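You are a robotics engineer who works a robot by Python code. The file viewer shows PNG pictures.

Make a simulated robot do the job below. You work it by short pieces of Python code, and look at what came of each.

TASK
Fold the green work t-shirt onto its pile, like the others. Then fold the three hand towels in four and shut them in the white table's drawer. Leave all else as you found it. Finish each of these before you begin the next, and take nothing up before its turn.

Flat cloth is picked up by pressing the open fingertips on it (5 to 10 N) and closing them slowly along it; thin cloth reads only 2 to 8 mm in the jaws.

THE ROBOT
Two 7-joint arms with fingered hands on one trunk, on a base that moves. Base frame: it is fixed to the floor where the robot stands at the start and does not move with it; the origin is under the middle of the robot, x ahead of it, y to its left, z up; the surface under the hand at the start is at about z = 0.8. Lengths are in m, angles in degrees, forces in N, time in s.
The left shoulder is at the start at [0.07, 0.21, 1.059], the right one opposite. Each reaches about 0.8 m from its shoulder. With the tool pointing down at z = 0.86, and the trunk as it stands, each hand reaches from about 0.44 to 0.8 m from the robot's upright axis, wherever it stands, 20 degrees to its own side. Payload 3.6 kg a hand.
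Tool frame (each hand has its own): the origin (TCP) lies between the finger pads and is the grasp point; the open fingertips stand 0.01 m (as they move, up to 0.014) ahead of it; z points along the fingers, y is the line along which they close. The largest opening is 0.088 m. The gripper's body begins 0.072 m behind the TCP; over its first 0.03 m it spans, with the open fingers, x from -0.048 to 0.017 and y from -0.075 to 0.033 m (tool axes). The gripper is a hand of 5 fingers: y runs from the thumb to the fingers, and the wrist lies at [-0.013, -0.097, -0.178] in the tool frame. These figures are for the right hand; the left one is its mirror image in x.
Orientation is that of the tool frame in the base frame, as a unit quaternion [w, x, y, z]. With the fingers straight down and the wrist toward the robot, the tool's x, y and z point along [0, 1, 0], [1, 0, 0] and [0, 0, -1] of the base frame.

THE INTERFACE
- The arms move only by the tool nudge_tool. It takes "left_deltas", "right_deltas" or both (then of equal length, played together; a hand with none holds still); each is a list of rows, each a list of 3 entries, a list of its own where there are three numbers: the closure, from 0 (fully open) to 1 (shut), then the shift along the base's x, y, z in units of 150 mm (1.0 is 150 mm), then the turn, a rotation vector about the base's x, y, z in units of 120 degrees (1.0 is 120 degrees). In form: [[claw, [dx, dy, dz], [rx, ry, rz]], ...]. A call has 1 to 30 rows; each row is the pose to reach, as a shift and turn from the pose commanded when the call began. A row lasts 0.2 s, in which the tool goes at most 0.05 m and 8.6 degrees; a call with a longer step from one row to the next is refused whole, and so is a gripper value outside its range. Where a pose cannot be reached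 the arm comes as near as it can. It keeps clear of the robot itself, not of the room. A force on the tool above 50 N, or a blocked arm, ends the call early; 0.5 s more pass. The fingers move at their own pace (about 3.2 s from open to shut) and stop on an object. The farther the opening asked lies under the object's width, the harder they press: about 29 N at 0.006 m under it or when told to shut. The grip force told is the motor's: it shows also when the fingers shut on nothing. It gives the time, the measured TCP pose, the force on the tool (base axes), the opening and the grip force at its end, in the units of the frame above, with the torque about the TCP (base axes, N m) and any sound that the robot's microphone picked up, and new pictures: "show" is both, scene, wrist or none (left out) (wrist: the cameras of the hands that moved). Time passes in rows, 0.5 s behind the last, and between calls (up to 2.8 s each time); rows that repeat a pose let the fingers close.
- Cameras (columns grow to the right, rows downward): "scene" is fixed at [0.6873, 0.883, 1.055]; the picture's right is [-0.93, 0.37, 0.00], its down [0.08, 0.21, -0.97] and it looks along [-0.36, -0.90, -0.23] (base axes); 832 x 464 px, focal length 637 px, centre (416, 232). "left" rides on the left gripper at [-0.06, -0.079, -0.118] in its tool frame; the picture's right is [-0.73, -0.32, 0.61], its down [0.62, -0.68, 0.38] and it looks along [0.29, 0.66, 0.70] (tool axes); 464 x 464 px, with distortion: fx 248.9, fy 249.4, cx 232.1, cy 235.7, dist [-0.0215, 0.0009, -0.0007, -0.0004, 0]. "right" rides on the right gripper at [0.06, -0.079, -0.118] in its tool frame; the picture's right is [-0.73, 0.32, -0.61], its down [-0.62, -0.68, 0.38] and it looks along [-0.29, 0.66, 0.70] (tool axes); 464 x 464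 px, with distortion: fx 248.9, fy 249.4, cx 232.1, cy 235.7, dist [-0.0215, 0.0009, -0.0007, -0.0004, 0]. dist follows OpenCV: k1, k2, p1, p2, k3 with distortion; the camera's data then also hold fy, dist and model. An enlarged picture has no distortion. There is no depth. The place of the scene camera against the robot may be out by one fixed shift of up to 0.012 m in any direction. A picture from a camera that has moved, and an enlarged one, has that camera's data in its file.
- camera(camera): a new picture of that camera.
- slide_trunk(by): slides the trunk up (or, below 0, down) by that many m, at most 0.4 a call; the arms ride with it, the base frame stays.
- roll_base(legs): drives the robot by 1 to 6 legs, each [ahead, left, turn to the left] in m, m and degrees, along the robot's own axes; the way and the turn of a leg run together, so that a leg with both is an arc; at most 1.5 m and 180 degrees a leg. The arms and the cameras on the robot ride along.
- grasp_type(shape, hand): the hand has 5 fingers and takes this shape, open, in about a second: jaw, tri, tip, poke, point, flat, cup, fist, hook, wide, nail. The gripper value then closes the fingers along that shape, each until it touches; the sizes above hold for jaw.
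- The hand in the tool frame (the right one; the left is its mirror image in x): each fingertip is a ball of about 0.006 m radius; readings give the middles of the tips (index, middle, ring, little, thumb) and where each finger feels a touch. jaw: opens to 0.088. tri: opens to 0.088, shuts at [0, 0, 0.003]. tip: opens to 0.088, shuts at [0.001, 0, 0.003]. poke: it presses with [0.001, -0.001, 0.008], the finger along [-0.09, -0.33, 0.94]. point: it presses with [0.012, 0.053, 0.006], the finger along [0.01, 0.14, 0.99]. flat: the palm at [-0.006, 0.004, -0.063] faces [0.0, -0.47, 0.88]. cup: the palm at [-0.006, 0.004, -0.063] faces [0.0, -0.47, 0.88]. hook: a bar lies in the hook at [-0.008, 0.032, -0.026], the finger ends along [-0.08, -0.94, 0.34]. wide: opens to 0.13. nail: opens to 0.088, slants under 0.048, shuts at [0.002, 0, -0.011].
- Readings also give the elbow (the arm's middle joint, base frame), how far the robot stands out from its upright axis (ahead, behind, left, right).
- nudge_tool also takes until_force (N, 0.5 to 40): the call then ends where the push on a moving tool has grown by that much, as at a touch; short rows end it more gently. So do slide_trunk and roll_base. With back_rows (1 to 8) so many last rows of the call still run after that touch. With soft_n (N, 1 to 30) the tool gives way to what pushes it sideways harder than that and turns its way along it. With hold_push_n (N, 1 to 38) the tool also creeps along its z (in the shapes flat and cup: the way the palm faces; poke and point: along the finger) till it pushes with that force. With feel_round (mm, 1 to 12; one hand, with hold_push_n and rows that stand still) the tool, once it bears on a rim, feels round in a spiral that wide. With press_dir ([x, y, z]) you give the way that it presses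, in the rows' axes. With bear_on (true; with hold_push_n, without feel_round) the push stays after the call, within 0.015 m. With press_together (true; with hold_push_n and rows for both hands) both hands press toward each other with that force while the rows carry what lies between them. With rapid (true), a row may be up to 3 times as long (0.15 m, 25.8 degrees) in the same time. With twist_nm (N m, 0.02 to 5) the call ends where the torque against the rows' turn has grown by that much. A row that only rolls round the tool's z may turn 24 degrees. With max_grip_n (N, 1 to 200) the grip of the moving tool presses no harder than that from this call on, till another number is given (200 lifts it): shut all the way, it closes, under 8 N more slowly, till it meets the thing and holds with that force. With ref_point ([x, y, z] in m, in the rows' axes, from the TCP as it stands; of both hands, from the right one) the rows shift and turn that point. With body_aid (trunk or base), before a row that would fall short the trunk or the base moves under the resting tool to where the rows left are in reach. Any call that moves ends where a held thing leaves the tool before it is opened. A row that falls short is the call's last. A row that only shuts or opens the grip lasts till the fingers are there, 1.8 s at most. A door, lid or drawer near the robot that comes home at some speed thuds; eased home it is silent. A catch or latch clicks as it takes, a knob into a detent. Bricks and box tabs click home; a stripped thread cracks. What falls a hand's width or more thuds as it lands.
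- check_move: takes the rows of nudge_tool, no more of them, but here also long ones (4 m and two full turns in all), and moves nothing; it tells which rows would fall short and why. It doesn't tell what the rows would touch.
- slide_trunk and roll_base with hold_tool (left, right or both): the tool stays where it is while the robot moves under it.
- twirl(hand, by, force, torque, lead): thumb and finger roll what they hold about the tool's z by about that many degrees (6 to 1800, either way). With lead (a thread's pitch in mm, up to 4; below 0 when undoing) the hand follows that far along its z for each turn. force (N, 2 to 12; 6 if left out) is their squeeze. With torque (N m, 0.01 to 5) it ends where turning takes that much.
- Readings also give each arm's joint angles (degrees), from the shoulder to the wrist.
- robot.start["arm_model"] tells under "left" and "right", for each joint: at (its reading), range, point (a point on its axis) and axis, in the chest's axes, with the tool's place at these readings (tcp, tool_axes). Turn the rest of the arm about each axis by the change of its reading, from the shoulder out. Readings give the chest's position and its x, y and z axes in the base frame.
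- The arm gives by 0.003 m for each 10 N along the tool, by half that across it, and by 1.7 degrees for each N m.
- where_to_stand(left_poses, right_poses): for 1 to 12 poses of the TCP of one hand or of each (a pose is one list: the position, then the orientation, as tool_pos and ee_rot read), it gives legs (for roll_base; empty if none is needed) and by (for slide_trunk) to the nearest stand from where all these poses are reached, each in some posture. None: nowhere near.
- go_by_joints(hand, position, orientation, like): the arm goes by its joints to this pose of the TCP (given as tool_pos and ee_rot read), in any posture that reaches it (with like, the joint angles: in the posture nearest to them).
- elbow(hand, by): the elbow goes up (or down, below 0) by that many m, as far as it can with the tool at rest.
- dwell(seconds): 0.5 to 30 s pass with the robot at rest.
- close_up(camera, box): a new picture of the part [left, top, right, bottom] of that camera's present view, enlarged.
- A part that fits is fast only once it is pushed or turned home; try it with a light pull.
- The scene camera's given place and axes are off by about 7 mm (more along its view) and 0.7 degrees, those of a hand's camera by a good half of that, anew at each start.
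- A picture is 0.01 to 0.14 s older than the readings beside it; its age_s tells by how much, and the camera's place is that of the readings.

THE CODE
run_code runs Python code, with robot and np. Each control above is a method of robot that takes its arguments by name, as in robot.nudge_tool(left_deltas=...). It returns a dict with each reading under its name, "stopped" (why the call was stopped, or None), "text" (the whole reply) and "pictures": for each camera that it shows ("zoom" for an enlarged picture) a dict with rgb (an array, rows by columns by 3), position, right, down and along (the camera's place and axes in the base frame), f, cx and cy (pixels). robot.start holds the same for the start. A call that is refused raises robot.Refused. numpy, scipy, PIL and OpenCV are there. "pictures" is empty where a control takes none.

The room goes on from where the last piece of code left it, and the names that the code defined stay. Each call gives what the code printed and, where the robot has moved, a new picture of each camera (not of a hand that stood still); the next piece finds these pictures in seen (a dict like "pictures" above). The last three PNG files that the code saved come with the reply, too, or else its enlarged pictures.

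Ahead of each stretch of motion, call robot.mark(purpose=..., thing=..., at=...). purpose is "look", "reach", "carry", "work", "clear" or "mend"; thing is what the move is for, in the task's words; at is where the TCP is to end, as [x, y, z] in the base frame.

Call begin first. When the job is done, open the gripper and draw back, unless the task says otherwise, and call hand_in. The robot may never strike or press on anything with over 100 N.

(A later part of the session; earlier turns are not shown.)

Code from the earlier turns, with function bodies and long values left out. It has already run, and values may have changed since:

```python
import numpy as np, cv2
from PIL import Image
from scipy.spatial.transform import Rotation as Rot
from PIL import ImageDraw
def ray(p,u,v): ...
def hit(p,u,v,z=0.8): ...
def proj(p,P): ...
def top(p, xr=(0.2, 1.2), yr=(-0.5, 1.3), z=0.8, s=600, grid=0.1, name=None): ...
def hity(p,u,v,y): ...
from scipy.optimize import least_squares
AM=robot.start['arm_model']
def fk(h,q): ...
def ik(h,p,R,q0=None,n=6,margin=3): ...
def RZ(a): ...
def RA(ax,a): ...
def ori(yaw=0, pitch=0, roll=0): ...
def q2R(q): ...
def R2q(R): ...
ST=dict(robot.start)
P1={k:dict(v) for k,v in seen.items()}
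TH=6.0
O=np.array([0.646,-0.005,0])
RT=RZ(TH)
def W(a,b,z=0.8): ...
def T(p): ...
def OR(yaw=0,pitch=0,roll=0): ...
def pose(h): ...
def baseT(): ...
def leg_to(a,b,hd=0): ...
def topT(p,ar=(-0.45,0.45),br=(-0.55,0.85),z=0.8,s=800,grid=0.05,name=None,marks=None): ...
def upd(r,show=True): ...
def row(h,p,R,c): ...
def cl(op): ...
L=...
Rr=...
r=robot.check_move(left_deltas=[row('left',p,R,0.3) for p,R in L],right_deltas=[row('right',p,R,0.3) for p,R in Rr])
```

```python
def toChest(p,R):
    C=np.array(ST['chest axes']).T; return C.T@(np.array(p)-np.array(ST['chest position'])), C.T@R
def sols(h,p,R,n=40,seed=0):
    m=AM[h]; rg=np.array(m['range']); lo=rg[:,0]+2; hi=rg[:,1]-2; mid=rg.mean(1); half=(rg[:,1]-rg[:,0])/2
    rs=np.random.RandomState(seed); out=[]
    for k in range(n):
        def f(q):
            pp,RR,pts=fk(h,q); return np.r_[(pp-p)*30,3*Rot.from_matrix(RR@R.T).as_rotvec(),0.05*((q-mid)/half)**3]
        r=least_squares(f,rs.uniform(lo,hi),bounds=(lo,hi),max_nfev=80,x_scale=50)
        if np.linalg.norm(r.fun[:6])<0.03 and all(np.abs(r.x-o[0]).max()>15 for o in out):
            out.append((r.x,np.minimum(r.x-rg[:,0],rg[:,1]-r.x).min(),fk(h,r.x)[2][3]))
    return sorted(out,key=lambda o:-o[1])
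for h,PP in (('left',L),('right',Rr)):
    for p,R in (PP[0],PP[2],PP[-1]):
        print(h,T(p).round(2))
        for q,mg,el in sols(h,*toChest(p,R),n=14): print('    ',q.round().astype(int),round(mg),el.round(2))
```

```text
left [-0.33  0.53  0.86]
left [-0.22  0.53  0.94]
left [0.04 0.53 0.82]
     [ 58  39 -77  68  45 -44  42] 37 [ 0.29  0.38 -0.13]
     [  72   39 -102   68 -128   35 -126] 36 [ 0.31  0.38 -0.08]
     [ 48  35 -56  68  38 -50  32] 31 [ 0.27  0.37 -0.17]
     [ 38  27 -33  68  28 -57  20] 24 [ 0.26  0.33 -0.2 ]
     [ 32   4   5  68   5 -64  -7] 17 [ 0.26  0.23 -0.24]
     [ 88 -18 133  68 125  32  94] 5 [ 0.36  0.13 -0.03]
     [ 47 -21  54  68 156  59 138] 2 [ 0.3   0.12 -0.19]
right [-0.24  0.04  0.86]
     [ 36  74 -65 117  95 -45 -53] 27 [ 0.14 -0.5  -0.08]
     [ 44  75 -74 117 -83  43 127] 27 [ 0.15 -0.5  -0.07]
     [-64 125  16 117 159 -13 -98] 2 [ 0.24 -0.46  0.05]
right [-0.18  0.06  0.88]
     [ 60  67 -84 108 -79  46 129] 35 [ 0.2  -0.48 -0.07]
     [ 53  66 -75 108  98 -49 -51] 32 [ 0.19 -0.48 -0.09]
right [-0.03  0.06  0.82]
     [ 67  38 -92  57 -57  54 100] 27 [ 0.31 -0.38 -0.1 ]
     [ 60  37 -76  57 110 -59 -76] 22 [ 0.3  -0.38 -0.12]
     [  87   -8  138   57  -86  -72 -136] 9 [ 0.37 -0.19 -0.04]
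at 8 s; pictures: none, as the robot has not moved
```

```python
for q4 in (2,10,20,30,120,130,140,144):
    q=np.array(AM['left']['at']); q[3]=q4; pts=fk('left',q)[2]; print(q4,np.linalg.norm(pts[5]-pts[1]).round(3),end='; ')
print()
def chestOf(a,b,hd,zs): return W(a,b,zs),RZ(TH+hd)
def track(h,path,q0,stand=None):
    m=AM[h]; rg=np.array(m['range']); lo=rg[:,0]+.5; hi=rg[:,1]-.5; mid=rg.mean(1); half=(rg[:,1]-rg[:,0])/2
    q=np.clip(np.array(q0,float),lo+.1,hi-.1); out=[]
    for p,R in path:
        if stand is None: pc,Rc=toChest(p,R)
        else: c,C=chestOf(*stand); pc,Rc=C.T@(p-c),C.T@R
        qp=q.copy()
        def f(q):
            pp,RR,pts=fk(h,q); return np.r_[(pp-pc)*30,3*Rot.from_matrix(RR@Rc.T).as_rotvec(),0.05*((q-mid)/half)**5,(q-qp)*2e-4]
        r=least_squares(f,q,bounds=(lo,hi),max_nfev=60,x_scale=50); q=r.x
        out.append((q.copy(),np.minimum(q-rg[:,0],rg[:,1]-q).min(),np.linalg.norm(r.fun[:3])/30,np.degrees(np.linalg.norm(r.fun[3:6])/3)))
    return out
def ptrack(o):
    for q,mg,e,er in o: print('    ',q.round().astype(int),'margin',round(mg),'err',round(e,3),round(er,1))
for yaw in (0,-20,-35):
  print('yaw',yaw)
  L=[(W(-0.335,0.528,0.84),OR(yaw)),(W(-0.335,0.528,0.81),OR(yaw)),(W(-0.29,0.528,0.88),OR(yaw,-8)),(W(-0.22,0.528,0.94),OR(yaw,-12)),(W(-0.1,0.528,0.96),OR(yaw,-12)),(W(0.04,0.528,0.825),OR(yaw,0))]
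  ptrack(track('left',L,[38,100,-35,123,111,-46,12]))
```

```text
2 0.599; 10 0.601; 20 0.599; 30 0.593; 120 0.35; 130 0.306; 140 0.26; 144 0.241; 
yaw 0
     [-20  83 -41 143 -10 -55  90] margin 1 err 0.006 2.6
     [-17  77 -46 140 -12 -58  87] margin 4 err 0.0 0.0
     [  9  81 -46 143  27 -64  71] margin 1 err 0.002 1.7
     [ 74  78 -93 136  51 -69  66] margin 8 err 0.0 0.0
     [  92   62 -105  111   65  -62   57] margin 19 err 0.0 0.0
     [ 66  40 -91  68  49 -39  49] margin 42 err 0.0 0.0
yaw -20
     [  5  90 -65 142  -9 -41  79] margin 2 err 0.0 0.0
     [  3  85 -66 137 -12 -40  79] margin 7 err 0.0 0.0
     [ 18  87 -56 142  32 -50  53] margin 2 err 0.0 0.0
     [ 57  80 -74 134  59 -62  39] margin 10 err 0.0 0.0
     [ 84  64 -94 108  72 -59  29] margin 22 err 0.0 0.0
     [ 63  40 -85  62  73 -33   6] margin 48 err 0.0 0.0
yaw -35
     [ 12  92 -70 139   0 -27  61] margin 5 err 0.0 0.0
     [  9  87 -70 134  -4 -26  63] margin 10 err 0.0 0.0
     [ 22  88 -59 139  44 -42  31] margin 5 err 0.0 0.0
     [ 53  80 -69 131  67 -59  18] margin 13 err 0.0 0.0
     [ 81  64 -90 105  80 -58   8] margin 23 err 0.0 0.0
     [ 60  37 -75  54  91 -39 -29] margin 42 err 0.0 0.0
at 8 s; pictures: none, as the robot has not moved
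```

```python
from scipy.interpolate import CubicSpline, PchipInterpolator
from scipy.spatial.transform import RotationSpline, Slerp
CL={'left':0.0,'right':0.0}
def plan(left=None,right=None,speed=0.2,wspeed=38,n=None,hold=0,ease=True,start=None):
    hs={h:w for h,w in (('left',left),('right',right)) if w}
    K=max(len(w) for w in hs.values()); D={}
    for h,w in hs.items():
        assert len(w)==K
        p0,Rs=pose(h) if not (start and h in start) else start[h]
        P=[p0];Rl=[Rs];C=[CL[h]]
        for x in w:
            P.append(np.array(x[0],float) if x[0] is not None else P[-1]); Rl.append(x[1] if x[1] is not None else Rl[-1]); C.append(x[2] if len(x)>2 and x[2] is not None else C[-1])
        D[h]=(np.array(P),Rot.from_matrix(np.array(Rl)),np.array(C))
    dt=np.zeros(K)+0.05
    for P,Rl,C in D.values():
        dt=np.maximum(dt,np.linalg.norm(np.diff(P,axis=0),axis=1)/speed)
        dt=np.maximum(dt,np.degrees((Rl[1:]*Rl[:-1].inv()).magnitude())/wspeed)
        dt=np.maximum(dt,np.abs(np.diff(C))*2.5)
    t=np.r_[0,np.cumsum(dt)]
    N=n or max(1,int(np.ceil(t[-1]/0.2*(1.15 if ease else 1))))
    while True:
        s=np.arange(N+1)/N
        if ease and N>=4:
            g=np.linspace(0,1,401); e=min(0.35,2.5/N); v=np.clip(np.minimum(g,1-g)/e,0,1)*0.85+0.15; cs=np.r_[0,np.cumsum((v[1:]+v[:-1])/2)]; s=np.interp(s,g,cs/cs[-1])
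        tt=np.clip(s*t[-1],0,t[-1]); out={}; ok=True
        for h,(P,Rl,C) in D.items():
            pp=PchipInterpolator(t,P)(tt); rr=Slerp(t,Rl)(tt); cc=np.interp(tt,t,C)
            if np.linalg.norm(np.diff(pp,axis=0),axis=1).max()>0.048 or np.degrees((rr[1:]*rr[:-1].inv()).magnitude()).max()>8.3: ok=False
            out[h]=[(pp[i],rr[i].as_matrix(),cc[i]) for i in range(1,N+1)]; out[h]+=[out[h][-1]]*hold
        if ok: return out
        N+=1
def check(pl):
    N=len(next(iter(pl.values()))); idx=np.unique(np.linspace(0,N-1,min(N,30)).round().astype(int))
    r=robot.check_move(**{h+'_deltas':[row(h,*pl[h][i]) for i in idx] for h in pl})
    t=[l for l in r['text'].split('\n') if 'fingertips at' not in l and not l.startswith('at ')]
    bad='fall short' in ' '.join(k for k in r.keys())
    if bad: print('CHECK:',t)
    return not bad
def play(pl,show='none',quiet=False,**kw):
    N=len(next(iter(pl.values()))); k=int(np.ceil(N/30)); cuts=np.linspace(0,N,k+1).round().astype(int)
    for i,j in zip(cuts[:-1],cuts[1:]):
        r=robot.nudge_tool(show=show,**{h+'_deltas':[row(h,*x) for x in pl[h][i:j]] for h in pl},**kw)
        upd(r,show=(not quiet) and (j==N or r['stopped'] is not None))
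        for h in pl: CL[h]=float(pl[h][j-1][2])
        if r['stopped']: break
    return r
def move(left=None,right=None,speed=0.2,wspeed=38,n=None,hold=0,ease=True,force=False,**kw):
    pl=plan(left,right,speed,wspeed,n,hold,ease)
    if not check(pl) and not force: raise RuntimeError('would fall short')
    return play(pl,**kw)
upd(robot.slide_trunk(by=0.05),False)
robot.mark(purpose='reach',thing='green work t-shirt, near hem corner',at=W(-0.236,0.042,0.81).tolist())
upd(robot.go_by_joints(hand='right',position=W(-0.236,0.042,0.89).tolist(),orientation=R2q(OR(80)),like=[36,70,-65,110,90,-45,-50]))
robot.mark(purpose='reach',thing='green work t-shirt, near sleeve',at=W(-0.332,0.526,0.81).tolist())
pl=plan(left=[(W(-0.25,0.62,1.0),OR(-5),0.1),(W(-0.32,0.535,0.87),OR(-12),0.25),(W(-0.332,0.526,0.83),OR(-12),0.27)])
print(check(pl))
```

```text
t 13.9 stopped: None | base [-0.604  0.268  0.1  ] chest z 1.2694
   left [-0.2309  0.7065  1.2126] F [0.5, 0.7, -0.3] op 0.0877 g 0.0 q [38, 126, -35, 123, 111, -46, 12]
   right [-0.2361  0.0422  0.8904] F [-0.3, 0.0, 0.0] op 0.0877 g 0.0 q [33, 72, -64, 114, 93, -44, -54]
True
at 14 s; pictures: scene, right, left
```

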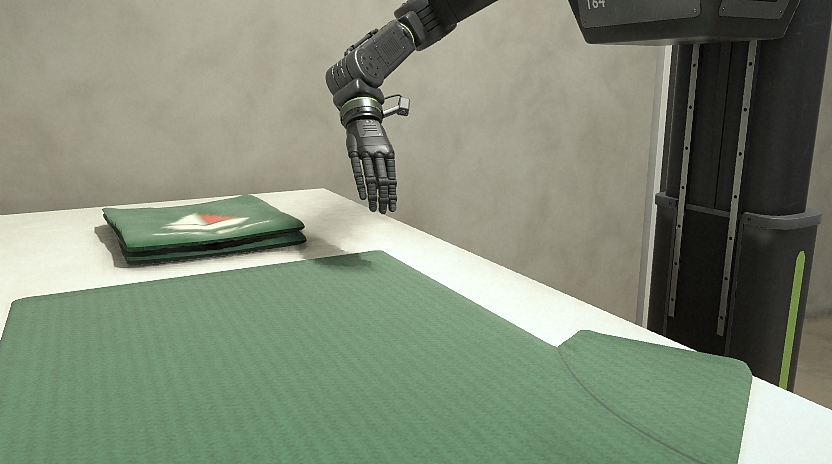

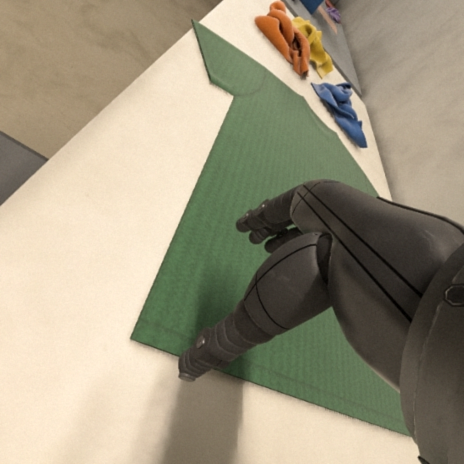

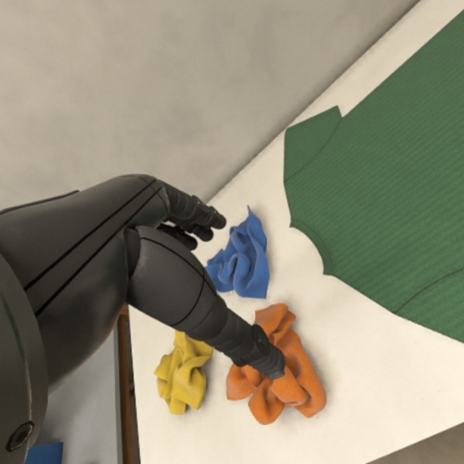

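```python
P2={k:dict(v) for k,v in seen.items()}
c=T(hit(P2['right'],131,339,0.802)); print('corner',c.round(4), 'armpit',T(hit(P2['right'],234,95,0.802)).round(3),'hem',T(hit(P2['right'],408,434,0.802)).round(3))
gR=W(c[0]+0.017,c[1]+0.042,0.83)
r=move(left=[(W(-0.25,0.62,1.0),OR(-5),0.1),(W(-0.32,0.535,0.87),OR(-12),0.27),(W(-0.332,0.526,0.83),OR(-12),0.3)],
       right=[(gR+[0,0,0.04],OR(80),0.15),(gR+[0,0,0.01],OR(80),0.27),(gR,OR(80),0.3)],speed=0.22)
print(ST['left_fingertips'],ST['right_fingertips'])
```

```text
corner [-0.2542  0.0098  0.802 ] armpit [-0.254  0.428  0.802] hem [0.189 0.01  0.802]
t 17.2 stopped: None | base [-0.604  0.268  0.1  ] chest z 1.2694
   left [-0.3323  0.5254  0.8302] F [0.3, 0.5, -0.6] op 0.0627 g 0.1 q [17, 79, -84, 133, -18, -47, 90]
   right [-0.2373  0.0512  0.8294] F [-0.5, -0.2, 0.5] op 0.0614 g 0.1 q [29, 65, -66, 106, 90, -40, -57]
   # left joints allow a turn about the tool's z of: [30.0, -30.0]
   # right joints allow a turn about the tool's z of: [100.0, -190.0]
[[-0.0046, 0.037, 0.0032], [0.0087, 0.037, 0.0026], [0.0227, 0.0384, 0.0003], [0.036, 0.0385, -0.011], [0.0, -0.0371, 0.0025]] [[0.0041, 0.0375, 0.0036], [-0.0088, 0.0366, 0.0034], [-0.0228, 0.0374, -0.0001], [-0.0364, 0.0376, -0.011], [0.0001, -0.0365, 0.0032]]
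at 17 s; pictures: scene, right, left
```

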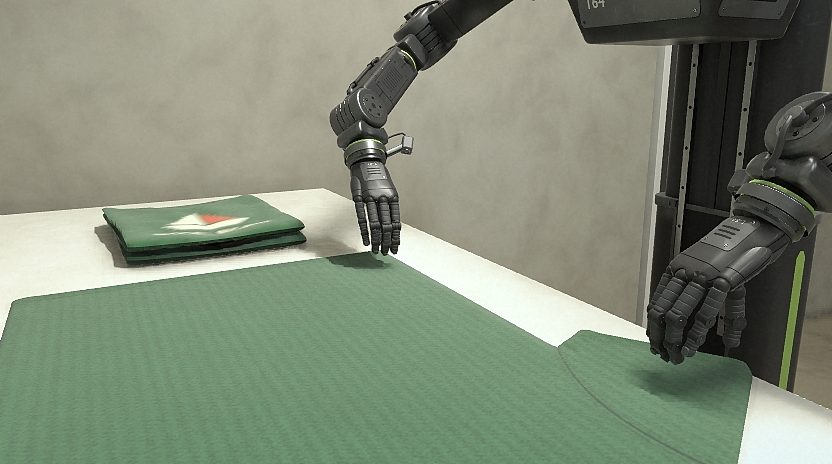

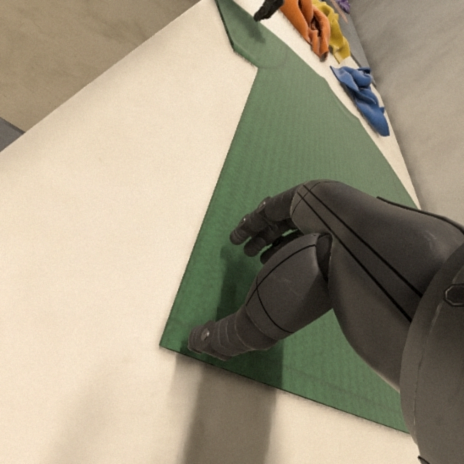

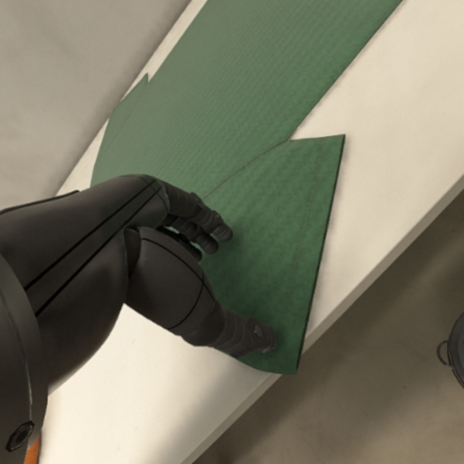

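```python
def tips(h):
    p,R=pose(h); return np.array([T(p+R@np.array(t)) for t in ST[h+'_fingertips']])
print(tips('left').round(3)); print(tips('right').round(3))
topT(seen['left'],ar=(-0.45,-0.15),br=(0.35,0.7),z=0.803,s=2000,name='a.png',marks=tips('left'))
topT(seen['right'],ar=(-0.35,-0.05),br=(-0.1,0.25),z=0.803,s=2000,name='b.png',marks=tips('right'))
```

```text
[[-0.297  0.513  0.827]
 [-0.294  0.526  0.827]
 [-0.29   0.54   0.83 ]
 [-0.287  0.552  0.841]
 [-0.369  0.533  0.828]]
[[-0.235  0.089  0.826]
 [-0.222  0.086  0.826]
 [-0.208  0.084  0.829]
 [-0.195  0.082  0.84 ]
 [-0.244  0.015  0.826]]
Traceback (most recent call last):
  File "code12", line 5, in <module>
    topT(seen['left'],ar=(-0.45,-0.15),br=(0.35,0.7),z=0.803,s=2000,name='a.png',marks=tips('left'))
    ~~~~^^^^^^^^^^^^^^^^^^^^^^^^^^^^^^^^^^^^^^^^^^^^^^^^^^^^^^^^^^^^^^^^^^^^^^^^^^^^^^^^^^^^^^^^^^^^
  File "code7", line 26, in topT
    for m in (marks or []):
              ^^^^^^^^^^^
ValueError: The truth value of an array with more than one element is ambiguous. Use a.any() or a.all()
at 17 s; pictures: none, as the robot has not moved
```

```python
topT(seen['left'],ar=(-0.45,-0.15),br=(0.35,0.7),z=0.803,s=2000,name='a.png',marks=list(tips('left')))
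topT(seen['right'],ar=(-0.35,-0.05),br=(-0.1,0.25),z=0.803,s=2000,name='b.png',marks=list(tips('right')))
```

```text
at 17 s; pictures: a.png, b.png
```

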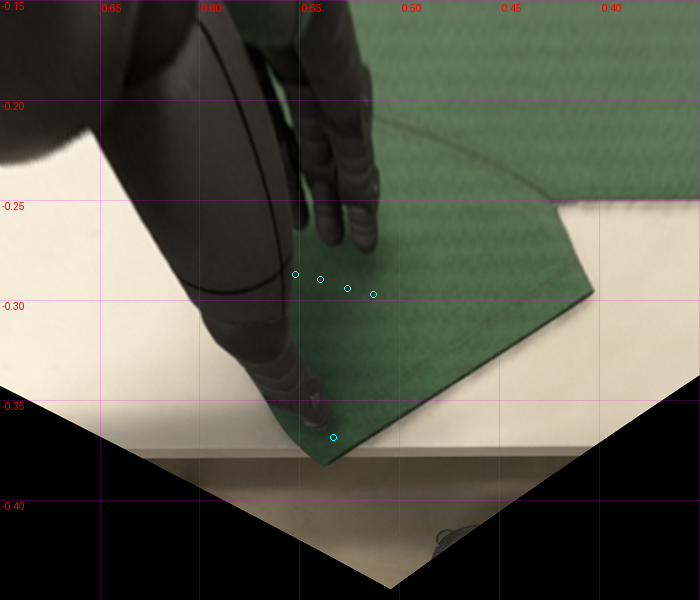

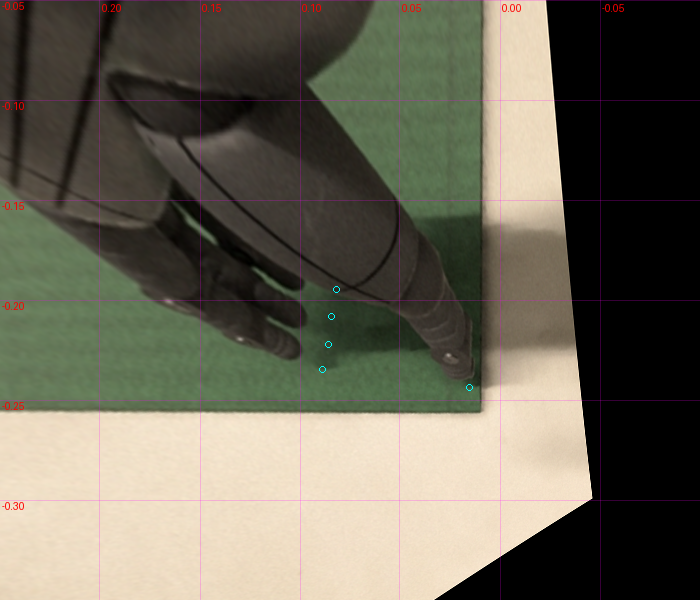

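```python
pl_=W(-0.324,0.524,0.815); pr_=W(-0.237,0.055,0.815)
move(left=[(pl_,OR(-12),0.3)],right=[(pr_,OR(80),0.3)],n=3)
def pinch(hs,push=6,shift=0.5,npress=5,nclose=14,nhold=2,**kw):
    # shift: fraction of the opening by which the TCP travels toward the fingers (+) or the thumb (-)
    pl={}
    for h in hs:
        p,R=pose(h); c0=CL[h]; op=0.088*(1-c0); sh=shift[h] if isinstance(shift,dict) else shift
        y=R[:,1].copy(); y[2]=0; y/=np.linalg.norm(y)
        rows=[(p,R,c0)]*npress
        for k in range(1,nclose+1):
            rows.append((p+y*sh*op*max(0,k-0.5)/nclose,R,c0+(1-c0)*k/nclose))
        rows+=[rows[-1]]*nhold
        pl[h]=rows
    return play(pl,hold_push_n=push,**kw)
robot.mark(purpose='work',thing='green work t-shirt: pinch the near sleeve and hem corner',at=pl_.tolist())
r=pinch(['left','right'],shift=0.4)
print(r['text'])
```

```text
t 18.3 stopped: None | base [-0.604  0.268  0.1  ] chest z 1.2694
   left [-0.3248  0.5242  0.8156] F [-0.4, -0.1, -0.1] op 0.0627 g 0.0 q [17, 76, -83, 129, -18, -46, 89]
   right [-0.2372  0.0554  0.8151] F [0.0, -0.4, 0.6] op 0.0614 g 0.1 q [28, 63, -66, 104, 90, -39, -59]
   # left joints allow a turn about the tool's z of: [30.0, -40.0]
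   # right joints allow a turn about the tool's z of: [130.0, -190.0]
t 23.4 stopped: None | base [-0.604  0.268  0.1  ] chest z 1.2695
   left [-0.3017  0.5199  0.8111] F [-1.5, 2.4, 7.5] op 0.0071 g 28.6 q [20, 74, -82, 126, -13, -46, 86]
   right [-0.233   0.0791  0.8111] F [0.6, -0.7, 6.4] op 0.0066 g 29.8 q [29, 59, -67, 104, 86, -40, -55]
   # left joints allow a turn about the tool's z of: [40.0, -40.0]
   # right joints allow a turn about the tool's z of: [130.0, -190.0]
clock: 23.4
left_tool_pos: [0.2916, 0.4805, 0.8111]
left_ee_rot: [0.002, 0.743, 0.669, 0.002]
left_wrist_force: [-1.5, 2.4, 7.5]
left_mean force: [-1.23, 1.16, 6.62]
left_moment: [-0.14, -0.14, -0.03]
left_opening: 0.0071
left_gripper_force: 28.6
left_shape: jaw
left_fingertips: [[-0.0064, 0.0125, 0.0032], [0.0105, 0.0059, 0.0005], [0.0233, 0.0056, 0.0007], [0.0361, 0.0072, -0.0102], [-0.0038, 0.0021, -0.0019]]
left_joint angles: [19.5, 73.5, -82.1, 126.3, -13.0, -45.6, 86.0]
left_elbow: [0.075, 0.705, 1.163]
right_tool_pos: [0.406, 0.0493, 0.8111]
right_ee_rot: [0.0, 0.035, 0.999, 0.004]
right_wrist_force: [0.6, -0.7, 6.4]
right_mean force: [-1.13, -1.06, 6.47]
right_moment: [0.15, -0.01, -0.04]
right_opening: 0.0066
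right_gripper_force: 29.8
right_shape: jaw
right_fingertips: [[0.0053, 0.0109, 0.0026], [-0.0111, 0.0099, 0.0031], [-0.0222, 0.0047, 0.0002], [-0.0357, 0.0069, -0.0099], [-0.0003, 0.0028, -0.0018]]
right_joint angles: [28.9, 59.3, -67.1, 103.5, 85.6, -39.6, -54.6]
right_elbow: [0.231, -0.24, 1.118]
left joints allow a turn about the tool's z of: [40.0, -40.0]
right joints allow a turn about the tool's z of: [130.0, -190.0]
trunk travel left (down, up): [-0.805, 0.135]
robot x, y, heading: [0.017, 0.1984, 6.1]
stands out: [0.43, 0.27, 0.56, 0.53]
chest position: [0.0166, 0.1999, 1.2695]
chest axes: [[0.9944, 0.1061, -0.0003], [-0.1061, 0.9944, -0.0003], [0.0002, 0.0003, 1.0]]
at 24 s; pictures: scene, right, left
```

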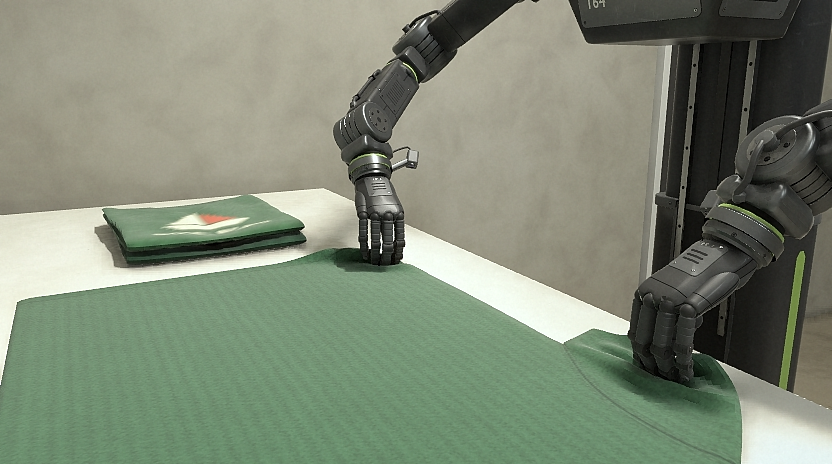

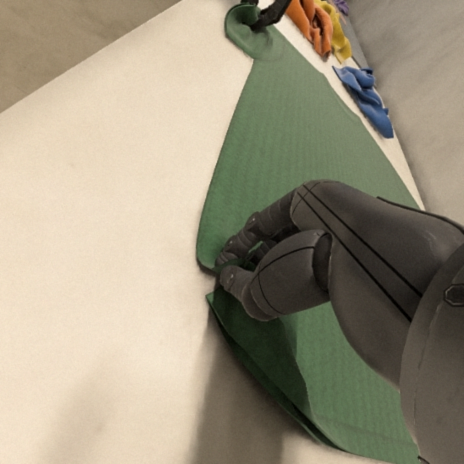

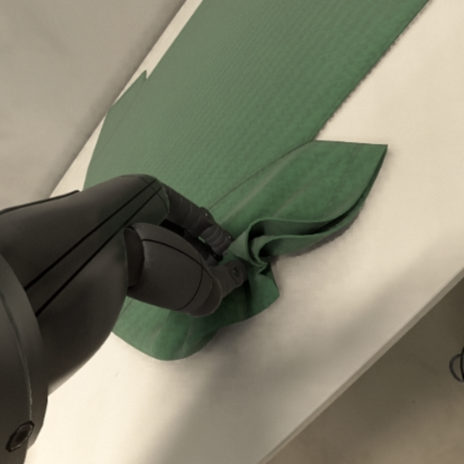

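```python
def zoom(c,box,name):
    r=robot.close_up(camera=c,box=box); z=r['pictures']['zoom']; Image.fromarray(z['rgb']).resize((z['rgb'].shape[1]*(2 if c!='scene' else 1),z['rgb'].shape[0]*(2 if c!='scene' else 1)),Image.BICUBIC).save(name); return z
zoom('left',[170,130,400,360],'a.png'); zoom('right',[150,220,380,450],'b.png'); zoom('scene',[270,210,450,310],'c.png');
```

```text
at 24 s; pictures: a.png, b.png, c.png
```

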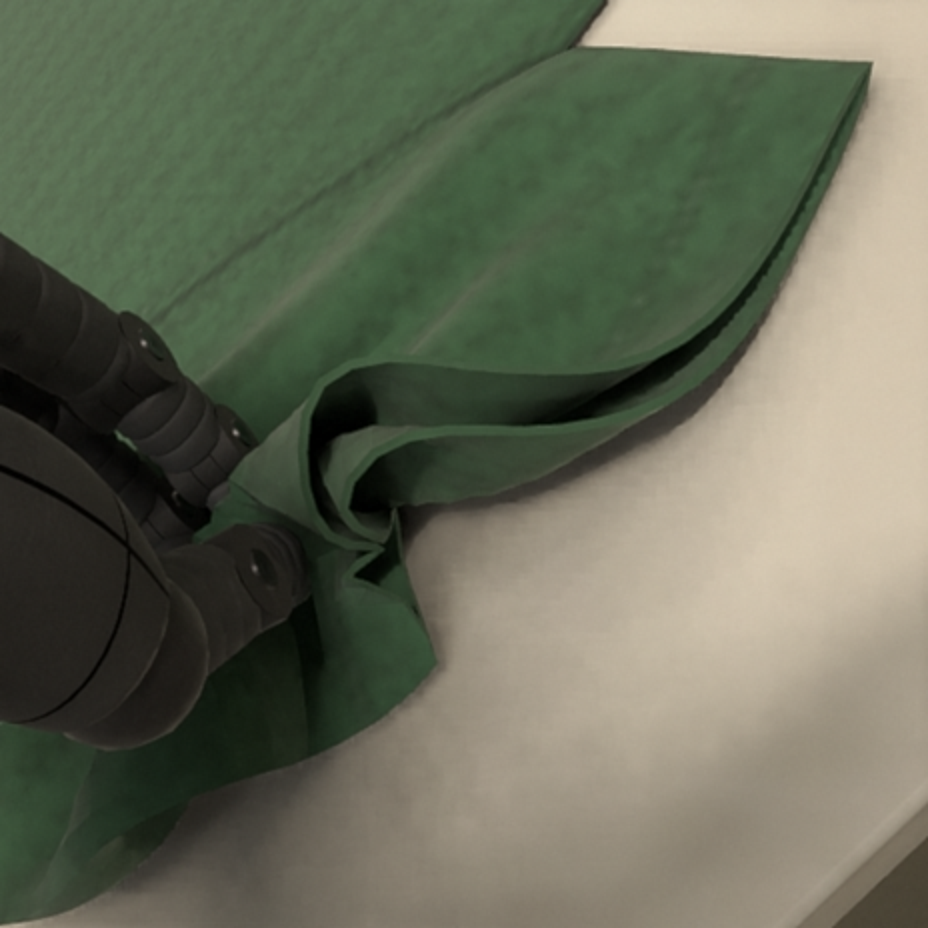

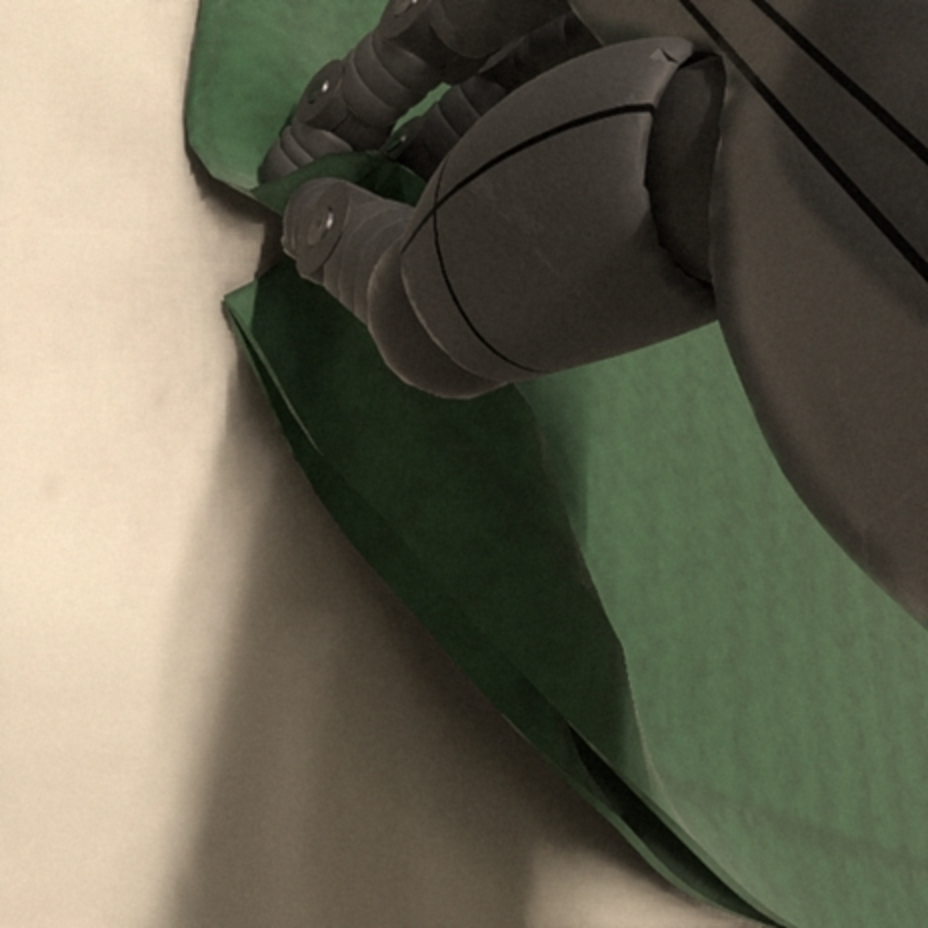

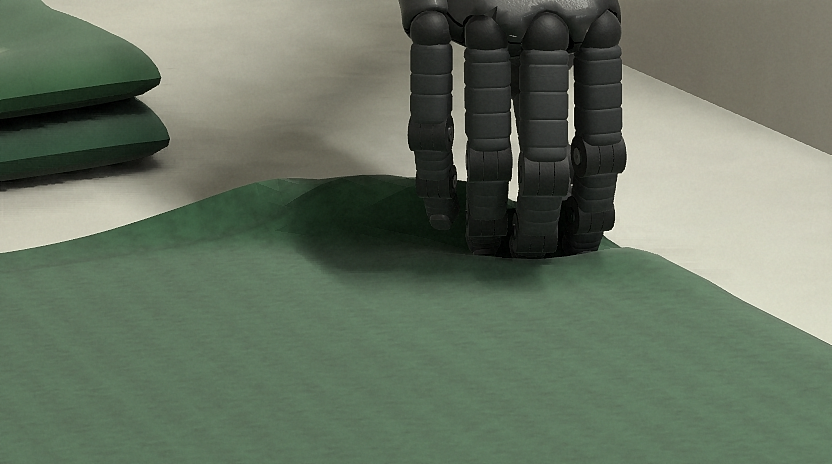

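```python
def arc(p0,p1,h,K=8):
    p0=np.array(p0,float);p1=np.array(p1,float); out=[]
    for k in range(1,K+1):
        th=np.pi*k/K; s=(1-np.cos(th))/2
        p=p0+(p1-p0)*s; p[2]+=h*np.sin(th); out.append(p)
    return out
pL,_=pose('left'); pR,_=pose('right')
eL=W(0.03,0.52,0.835); eR=W(-0.035,0.076,0.832)
aL=arc(pL,eL,0.125); aR=arc(pR,eR,0.07)
robot.mark(purpose='work',thing='green work t-shirt: fold the near side in',at=eL.tolist())
r=move(left=[(p,OR(-12,-14*min(1,(k+1)/4)),1) for k,p in enumerate(aL)],right=[(p,OR(80),1) for p in aR],speed=0.14)
topT(seen['scene'],name='a.png');topT(seen['right'],name='b.png');topT(seen['left'],name='c.png');
```

```text
t 29.0 stopped: None | base [-0.604  0.268  0.1  ] chest z 1.2693
   left [0.03   0.5186 0.8327] F [0.0, 0.7, -0.1] op 0.0024 g 29.0 q [57, 28, -69, 48, 62, -51, 7]
   right [-0.0339  0.0756  0.8289] F [-0.2, -0.2, -0.1] op 0.0029 g 29.2 q [49, 30, -59, 52, 96, -62, -78]
   # left joints allow a turn about the tool's z of: [20.0, -60.0]
   # right joints allow a turn about the tool's z of: [120.0, -20.0]
at 29 s; pictures: scene, right, left, a.png, b.png, c.png
```

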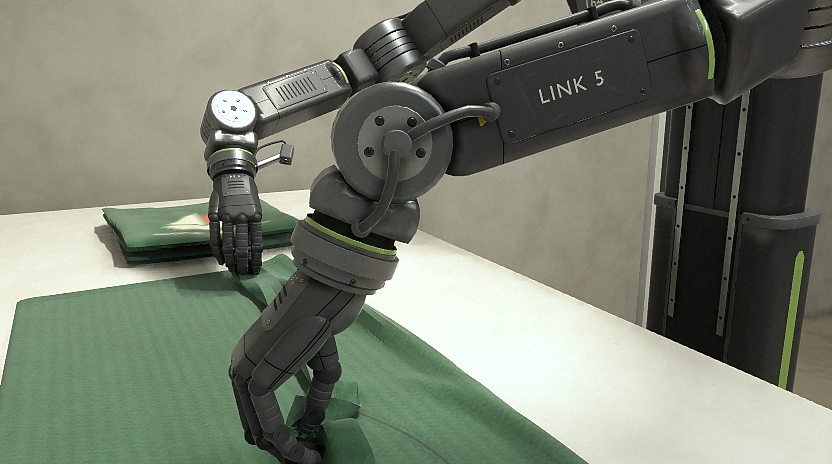

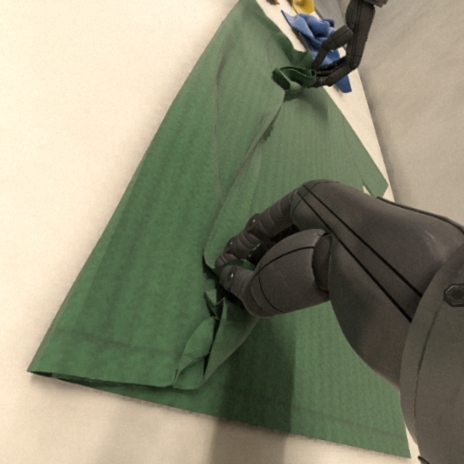

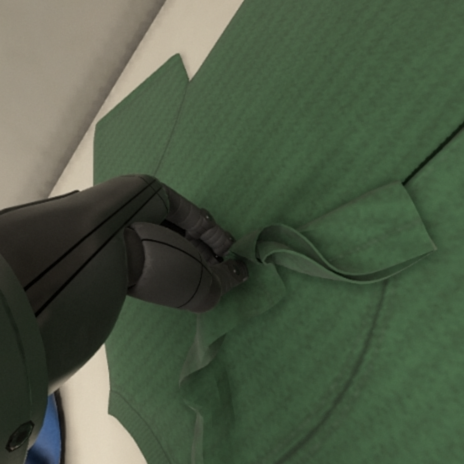

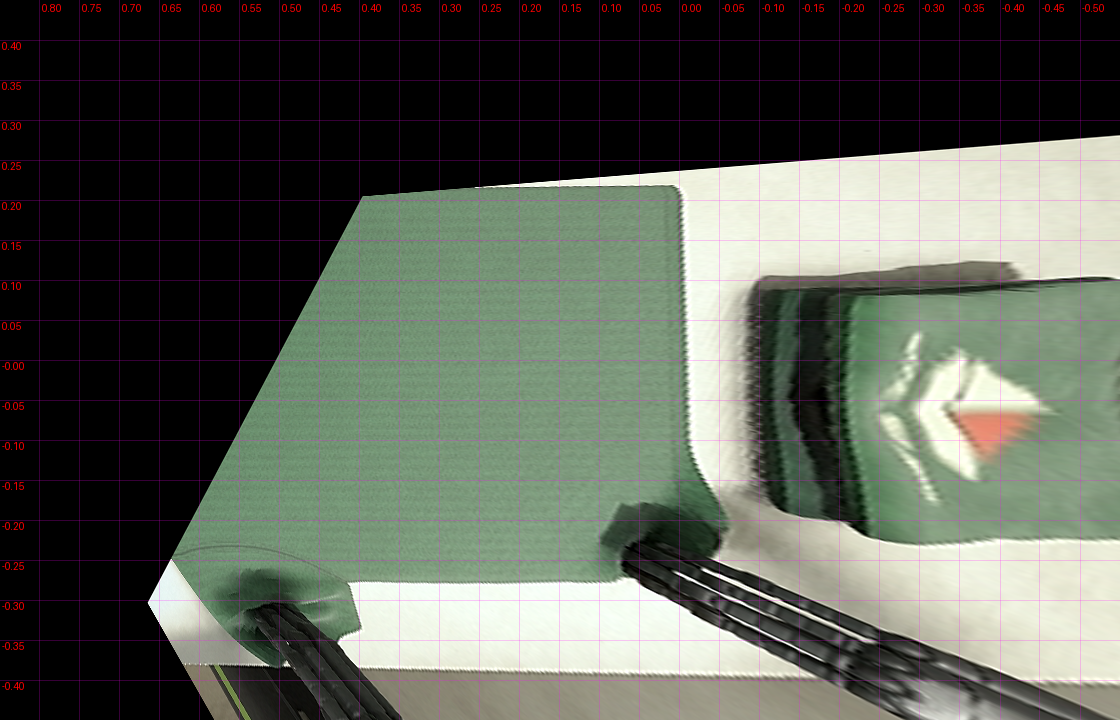

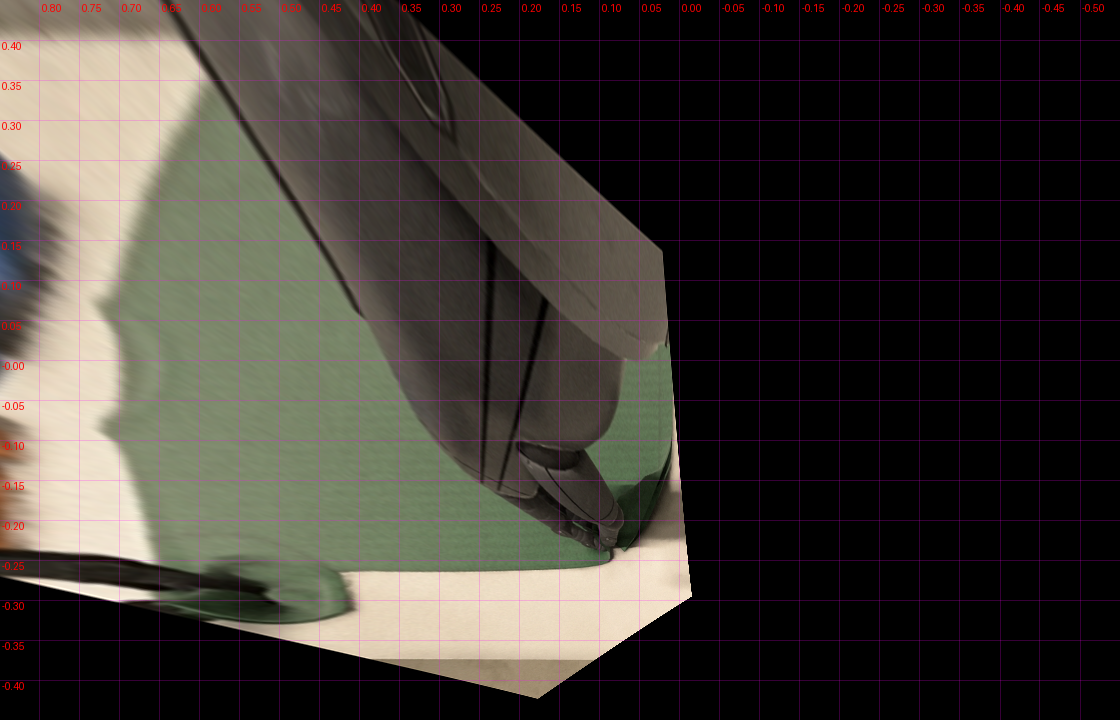

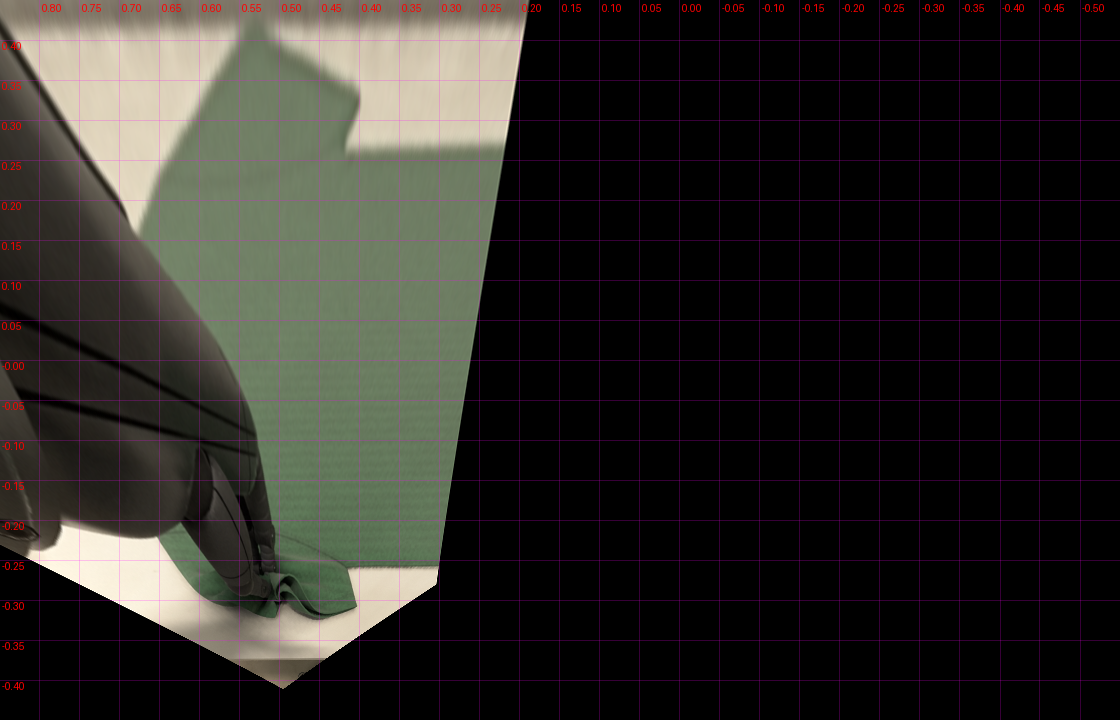

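```python
def cam(c): return robot.camera(camera=c)['pictures'][c]
topT(seen['right'],ar=(-0.3,0.3),br=(-0.1,0.8),z=0.806,s=1100,name='a.png');topT(seen['left'],ar=(-0.3,0.45),br=(0.1,0.85),z=0.806,s=1100,name='b.png');
zoom('right',[180,0,400,220],'c.png');
```

```text
at 29 s; pictures: a.png, b.png, c.png
```

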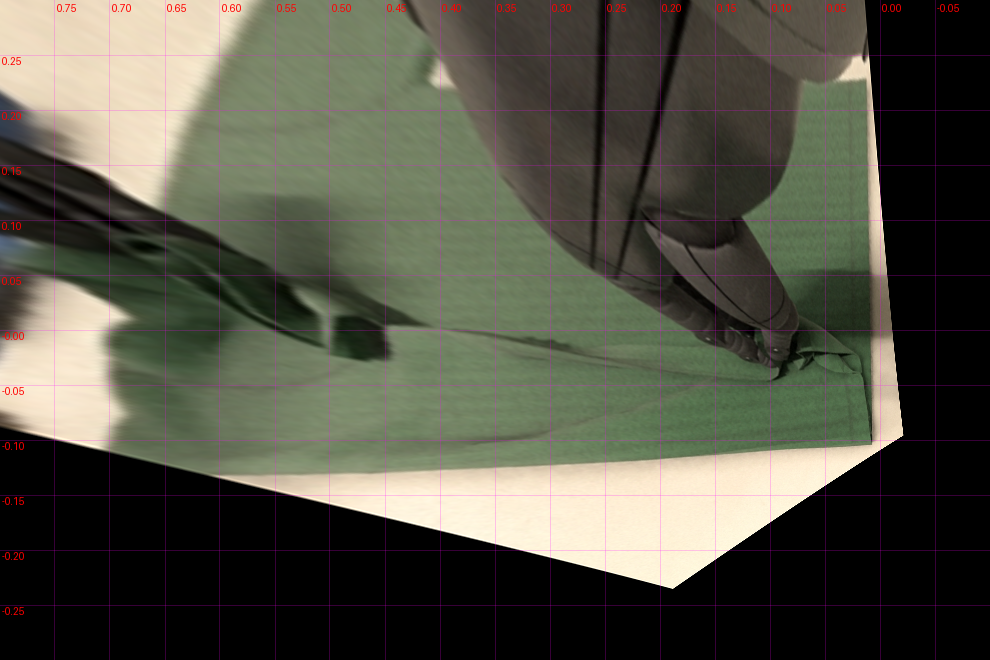

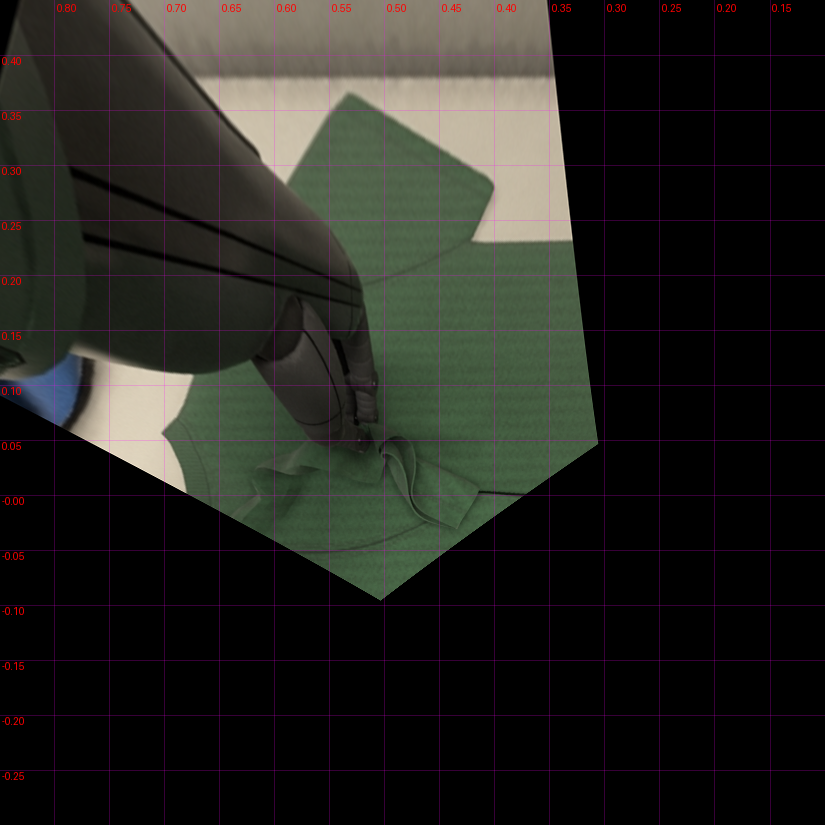

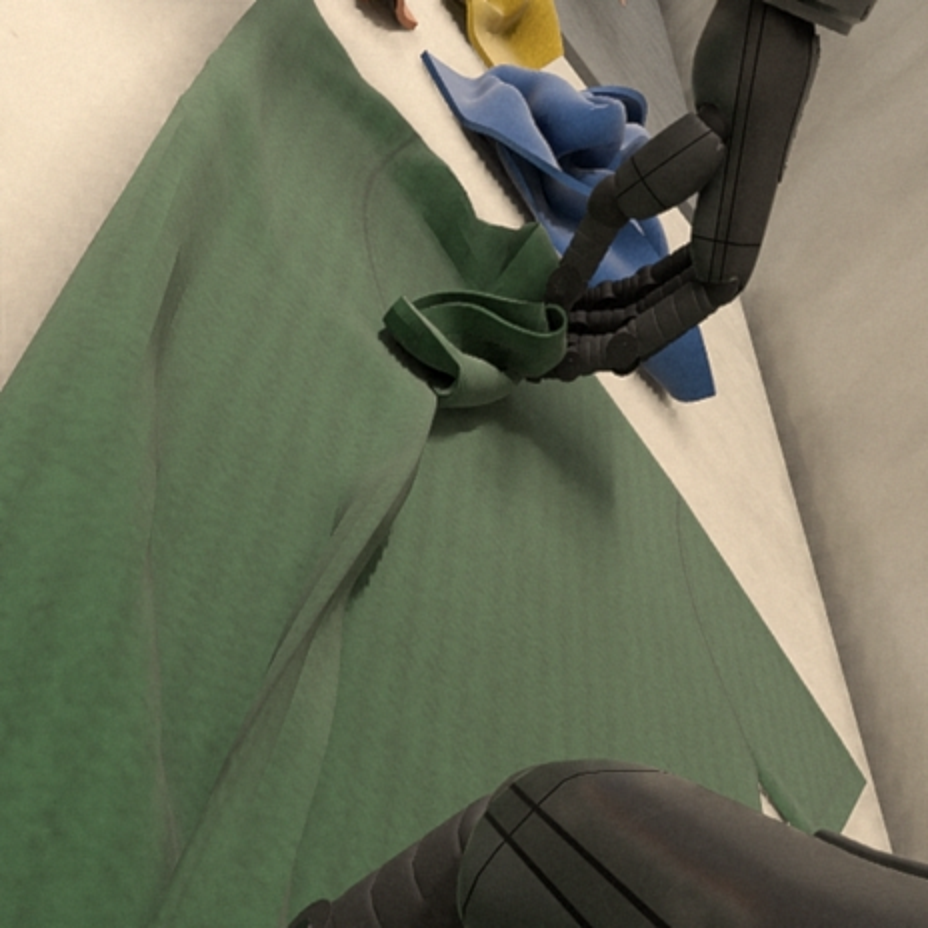

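```python
robot.mark(purpose='work',thing='green work t-shirt: lay the near side flat',at=W(0.0,0.07,0.822).tolist())
move(left=[(W(0.038,0.52,0.826),OR(-12,-14),1)],right=[(W(-0.003,0.072,0.822),OR(80),1)],speed=0.07,quiet=True)
robot.mark(purpose='clear',thing='green work t-shirt',at=W(0.05,0.52,0.95).tolist())
r=move(left=[(W(0.046,0.52,0.826),OR(-12,-14),0.75),(W(0.062,0.52,0.835),OR(-12,-10),0.5),(W(0.05,0.52,0.89),OR(-8,-3),0.4),(W(0.02,0.52,0.96),OR(0,0),0.35)],
       right=[(W(-0.003,0.064,0.822),OR(80),0.75),(W(-0.003,0.052,0.828),OR(80),0.5),(W(-0.003,0.05,0.88),OR(68),0.4),(W(0.0,0.05,0.95),OR(45),0.35)],speed=0.15)
topT(cam('right'),ar=(-0.3,0.45),br=(-0.1,0.8),z=0.804,s=1100,name='a.png');topT(cam('left'),ar=(-0.3,0.45),br=(-0.1,0.8),z=0.804,s=1100,name='b.png');
```

```text
t 34.9 stopped: None | base [-0.604  0.268  0.1  ] chest z 1.2695
   left [0.0195 0.5196 0.9607] F [0.4, 0.3, 0.1] op 0.0578 g 0.0 q [59, 46, -68, 86, 45, -59, 44]
   right [-2.000e-04  5.020e-02  9.495e-01] F [0.1, 0.1, -0.1] op 0.057 g 0.0 q [56, 45, -62, 79, 79, -53, -21]
   # left joints allow a turn about the tool's z of: [90.0, -90.0]
   # right joints allow a turn about the tool's z of: [140.0, -50.0]
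at 35 s; pictures: scene, right, left, a.png, b.png
```

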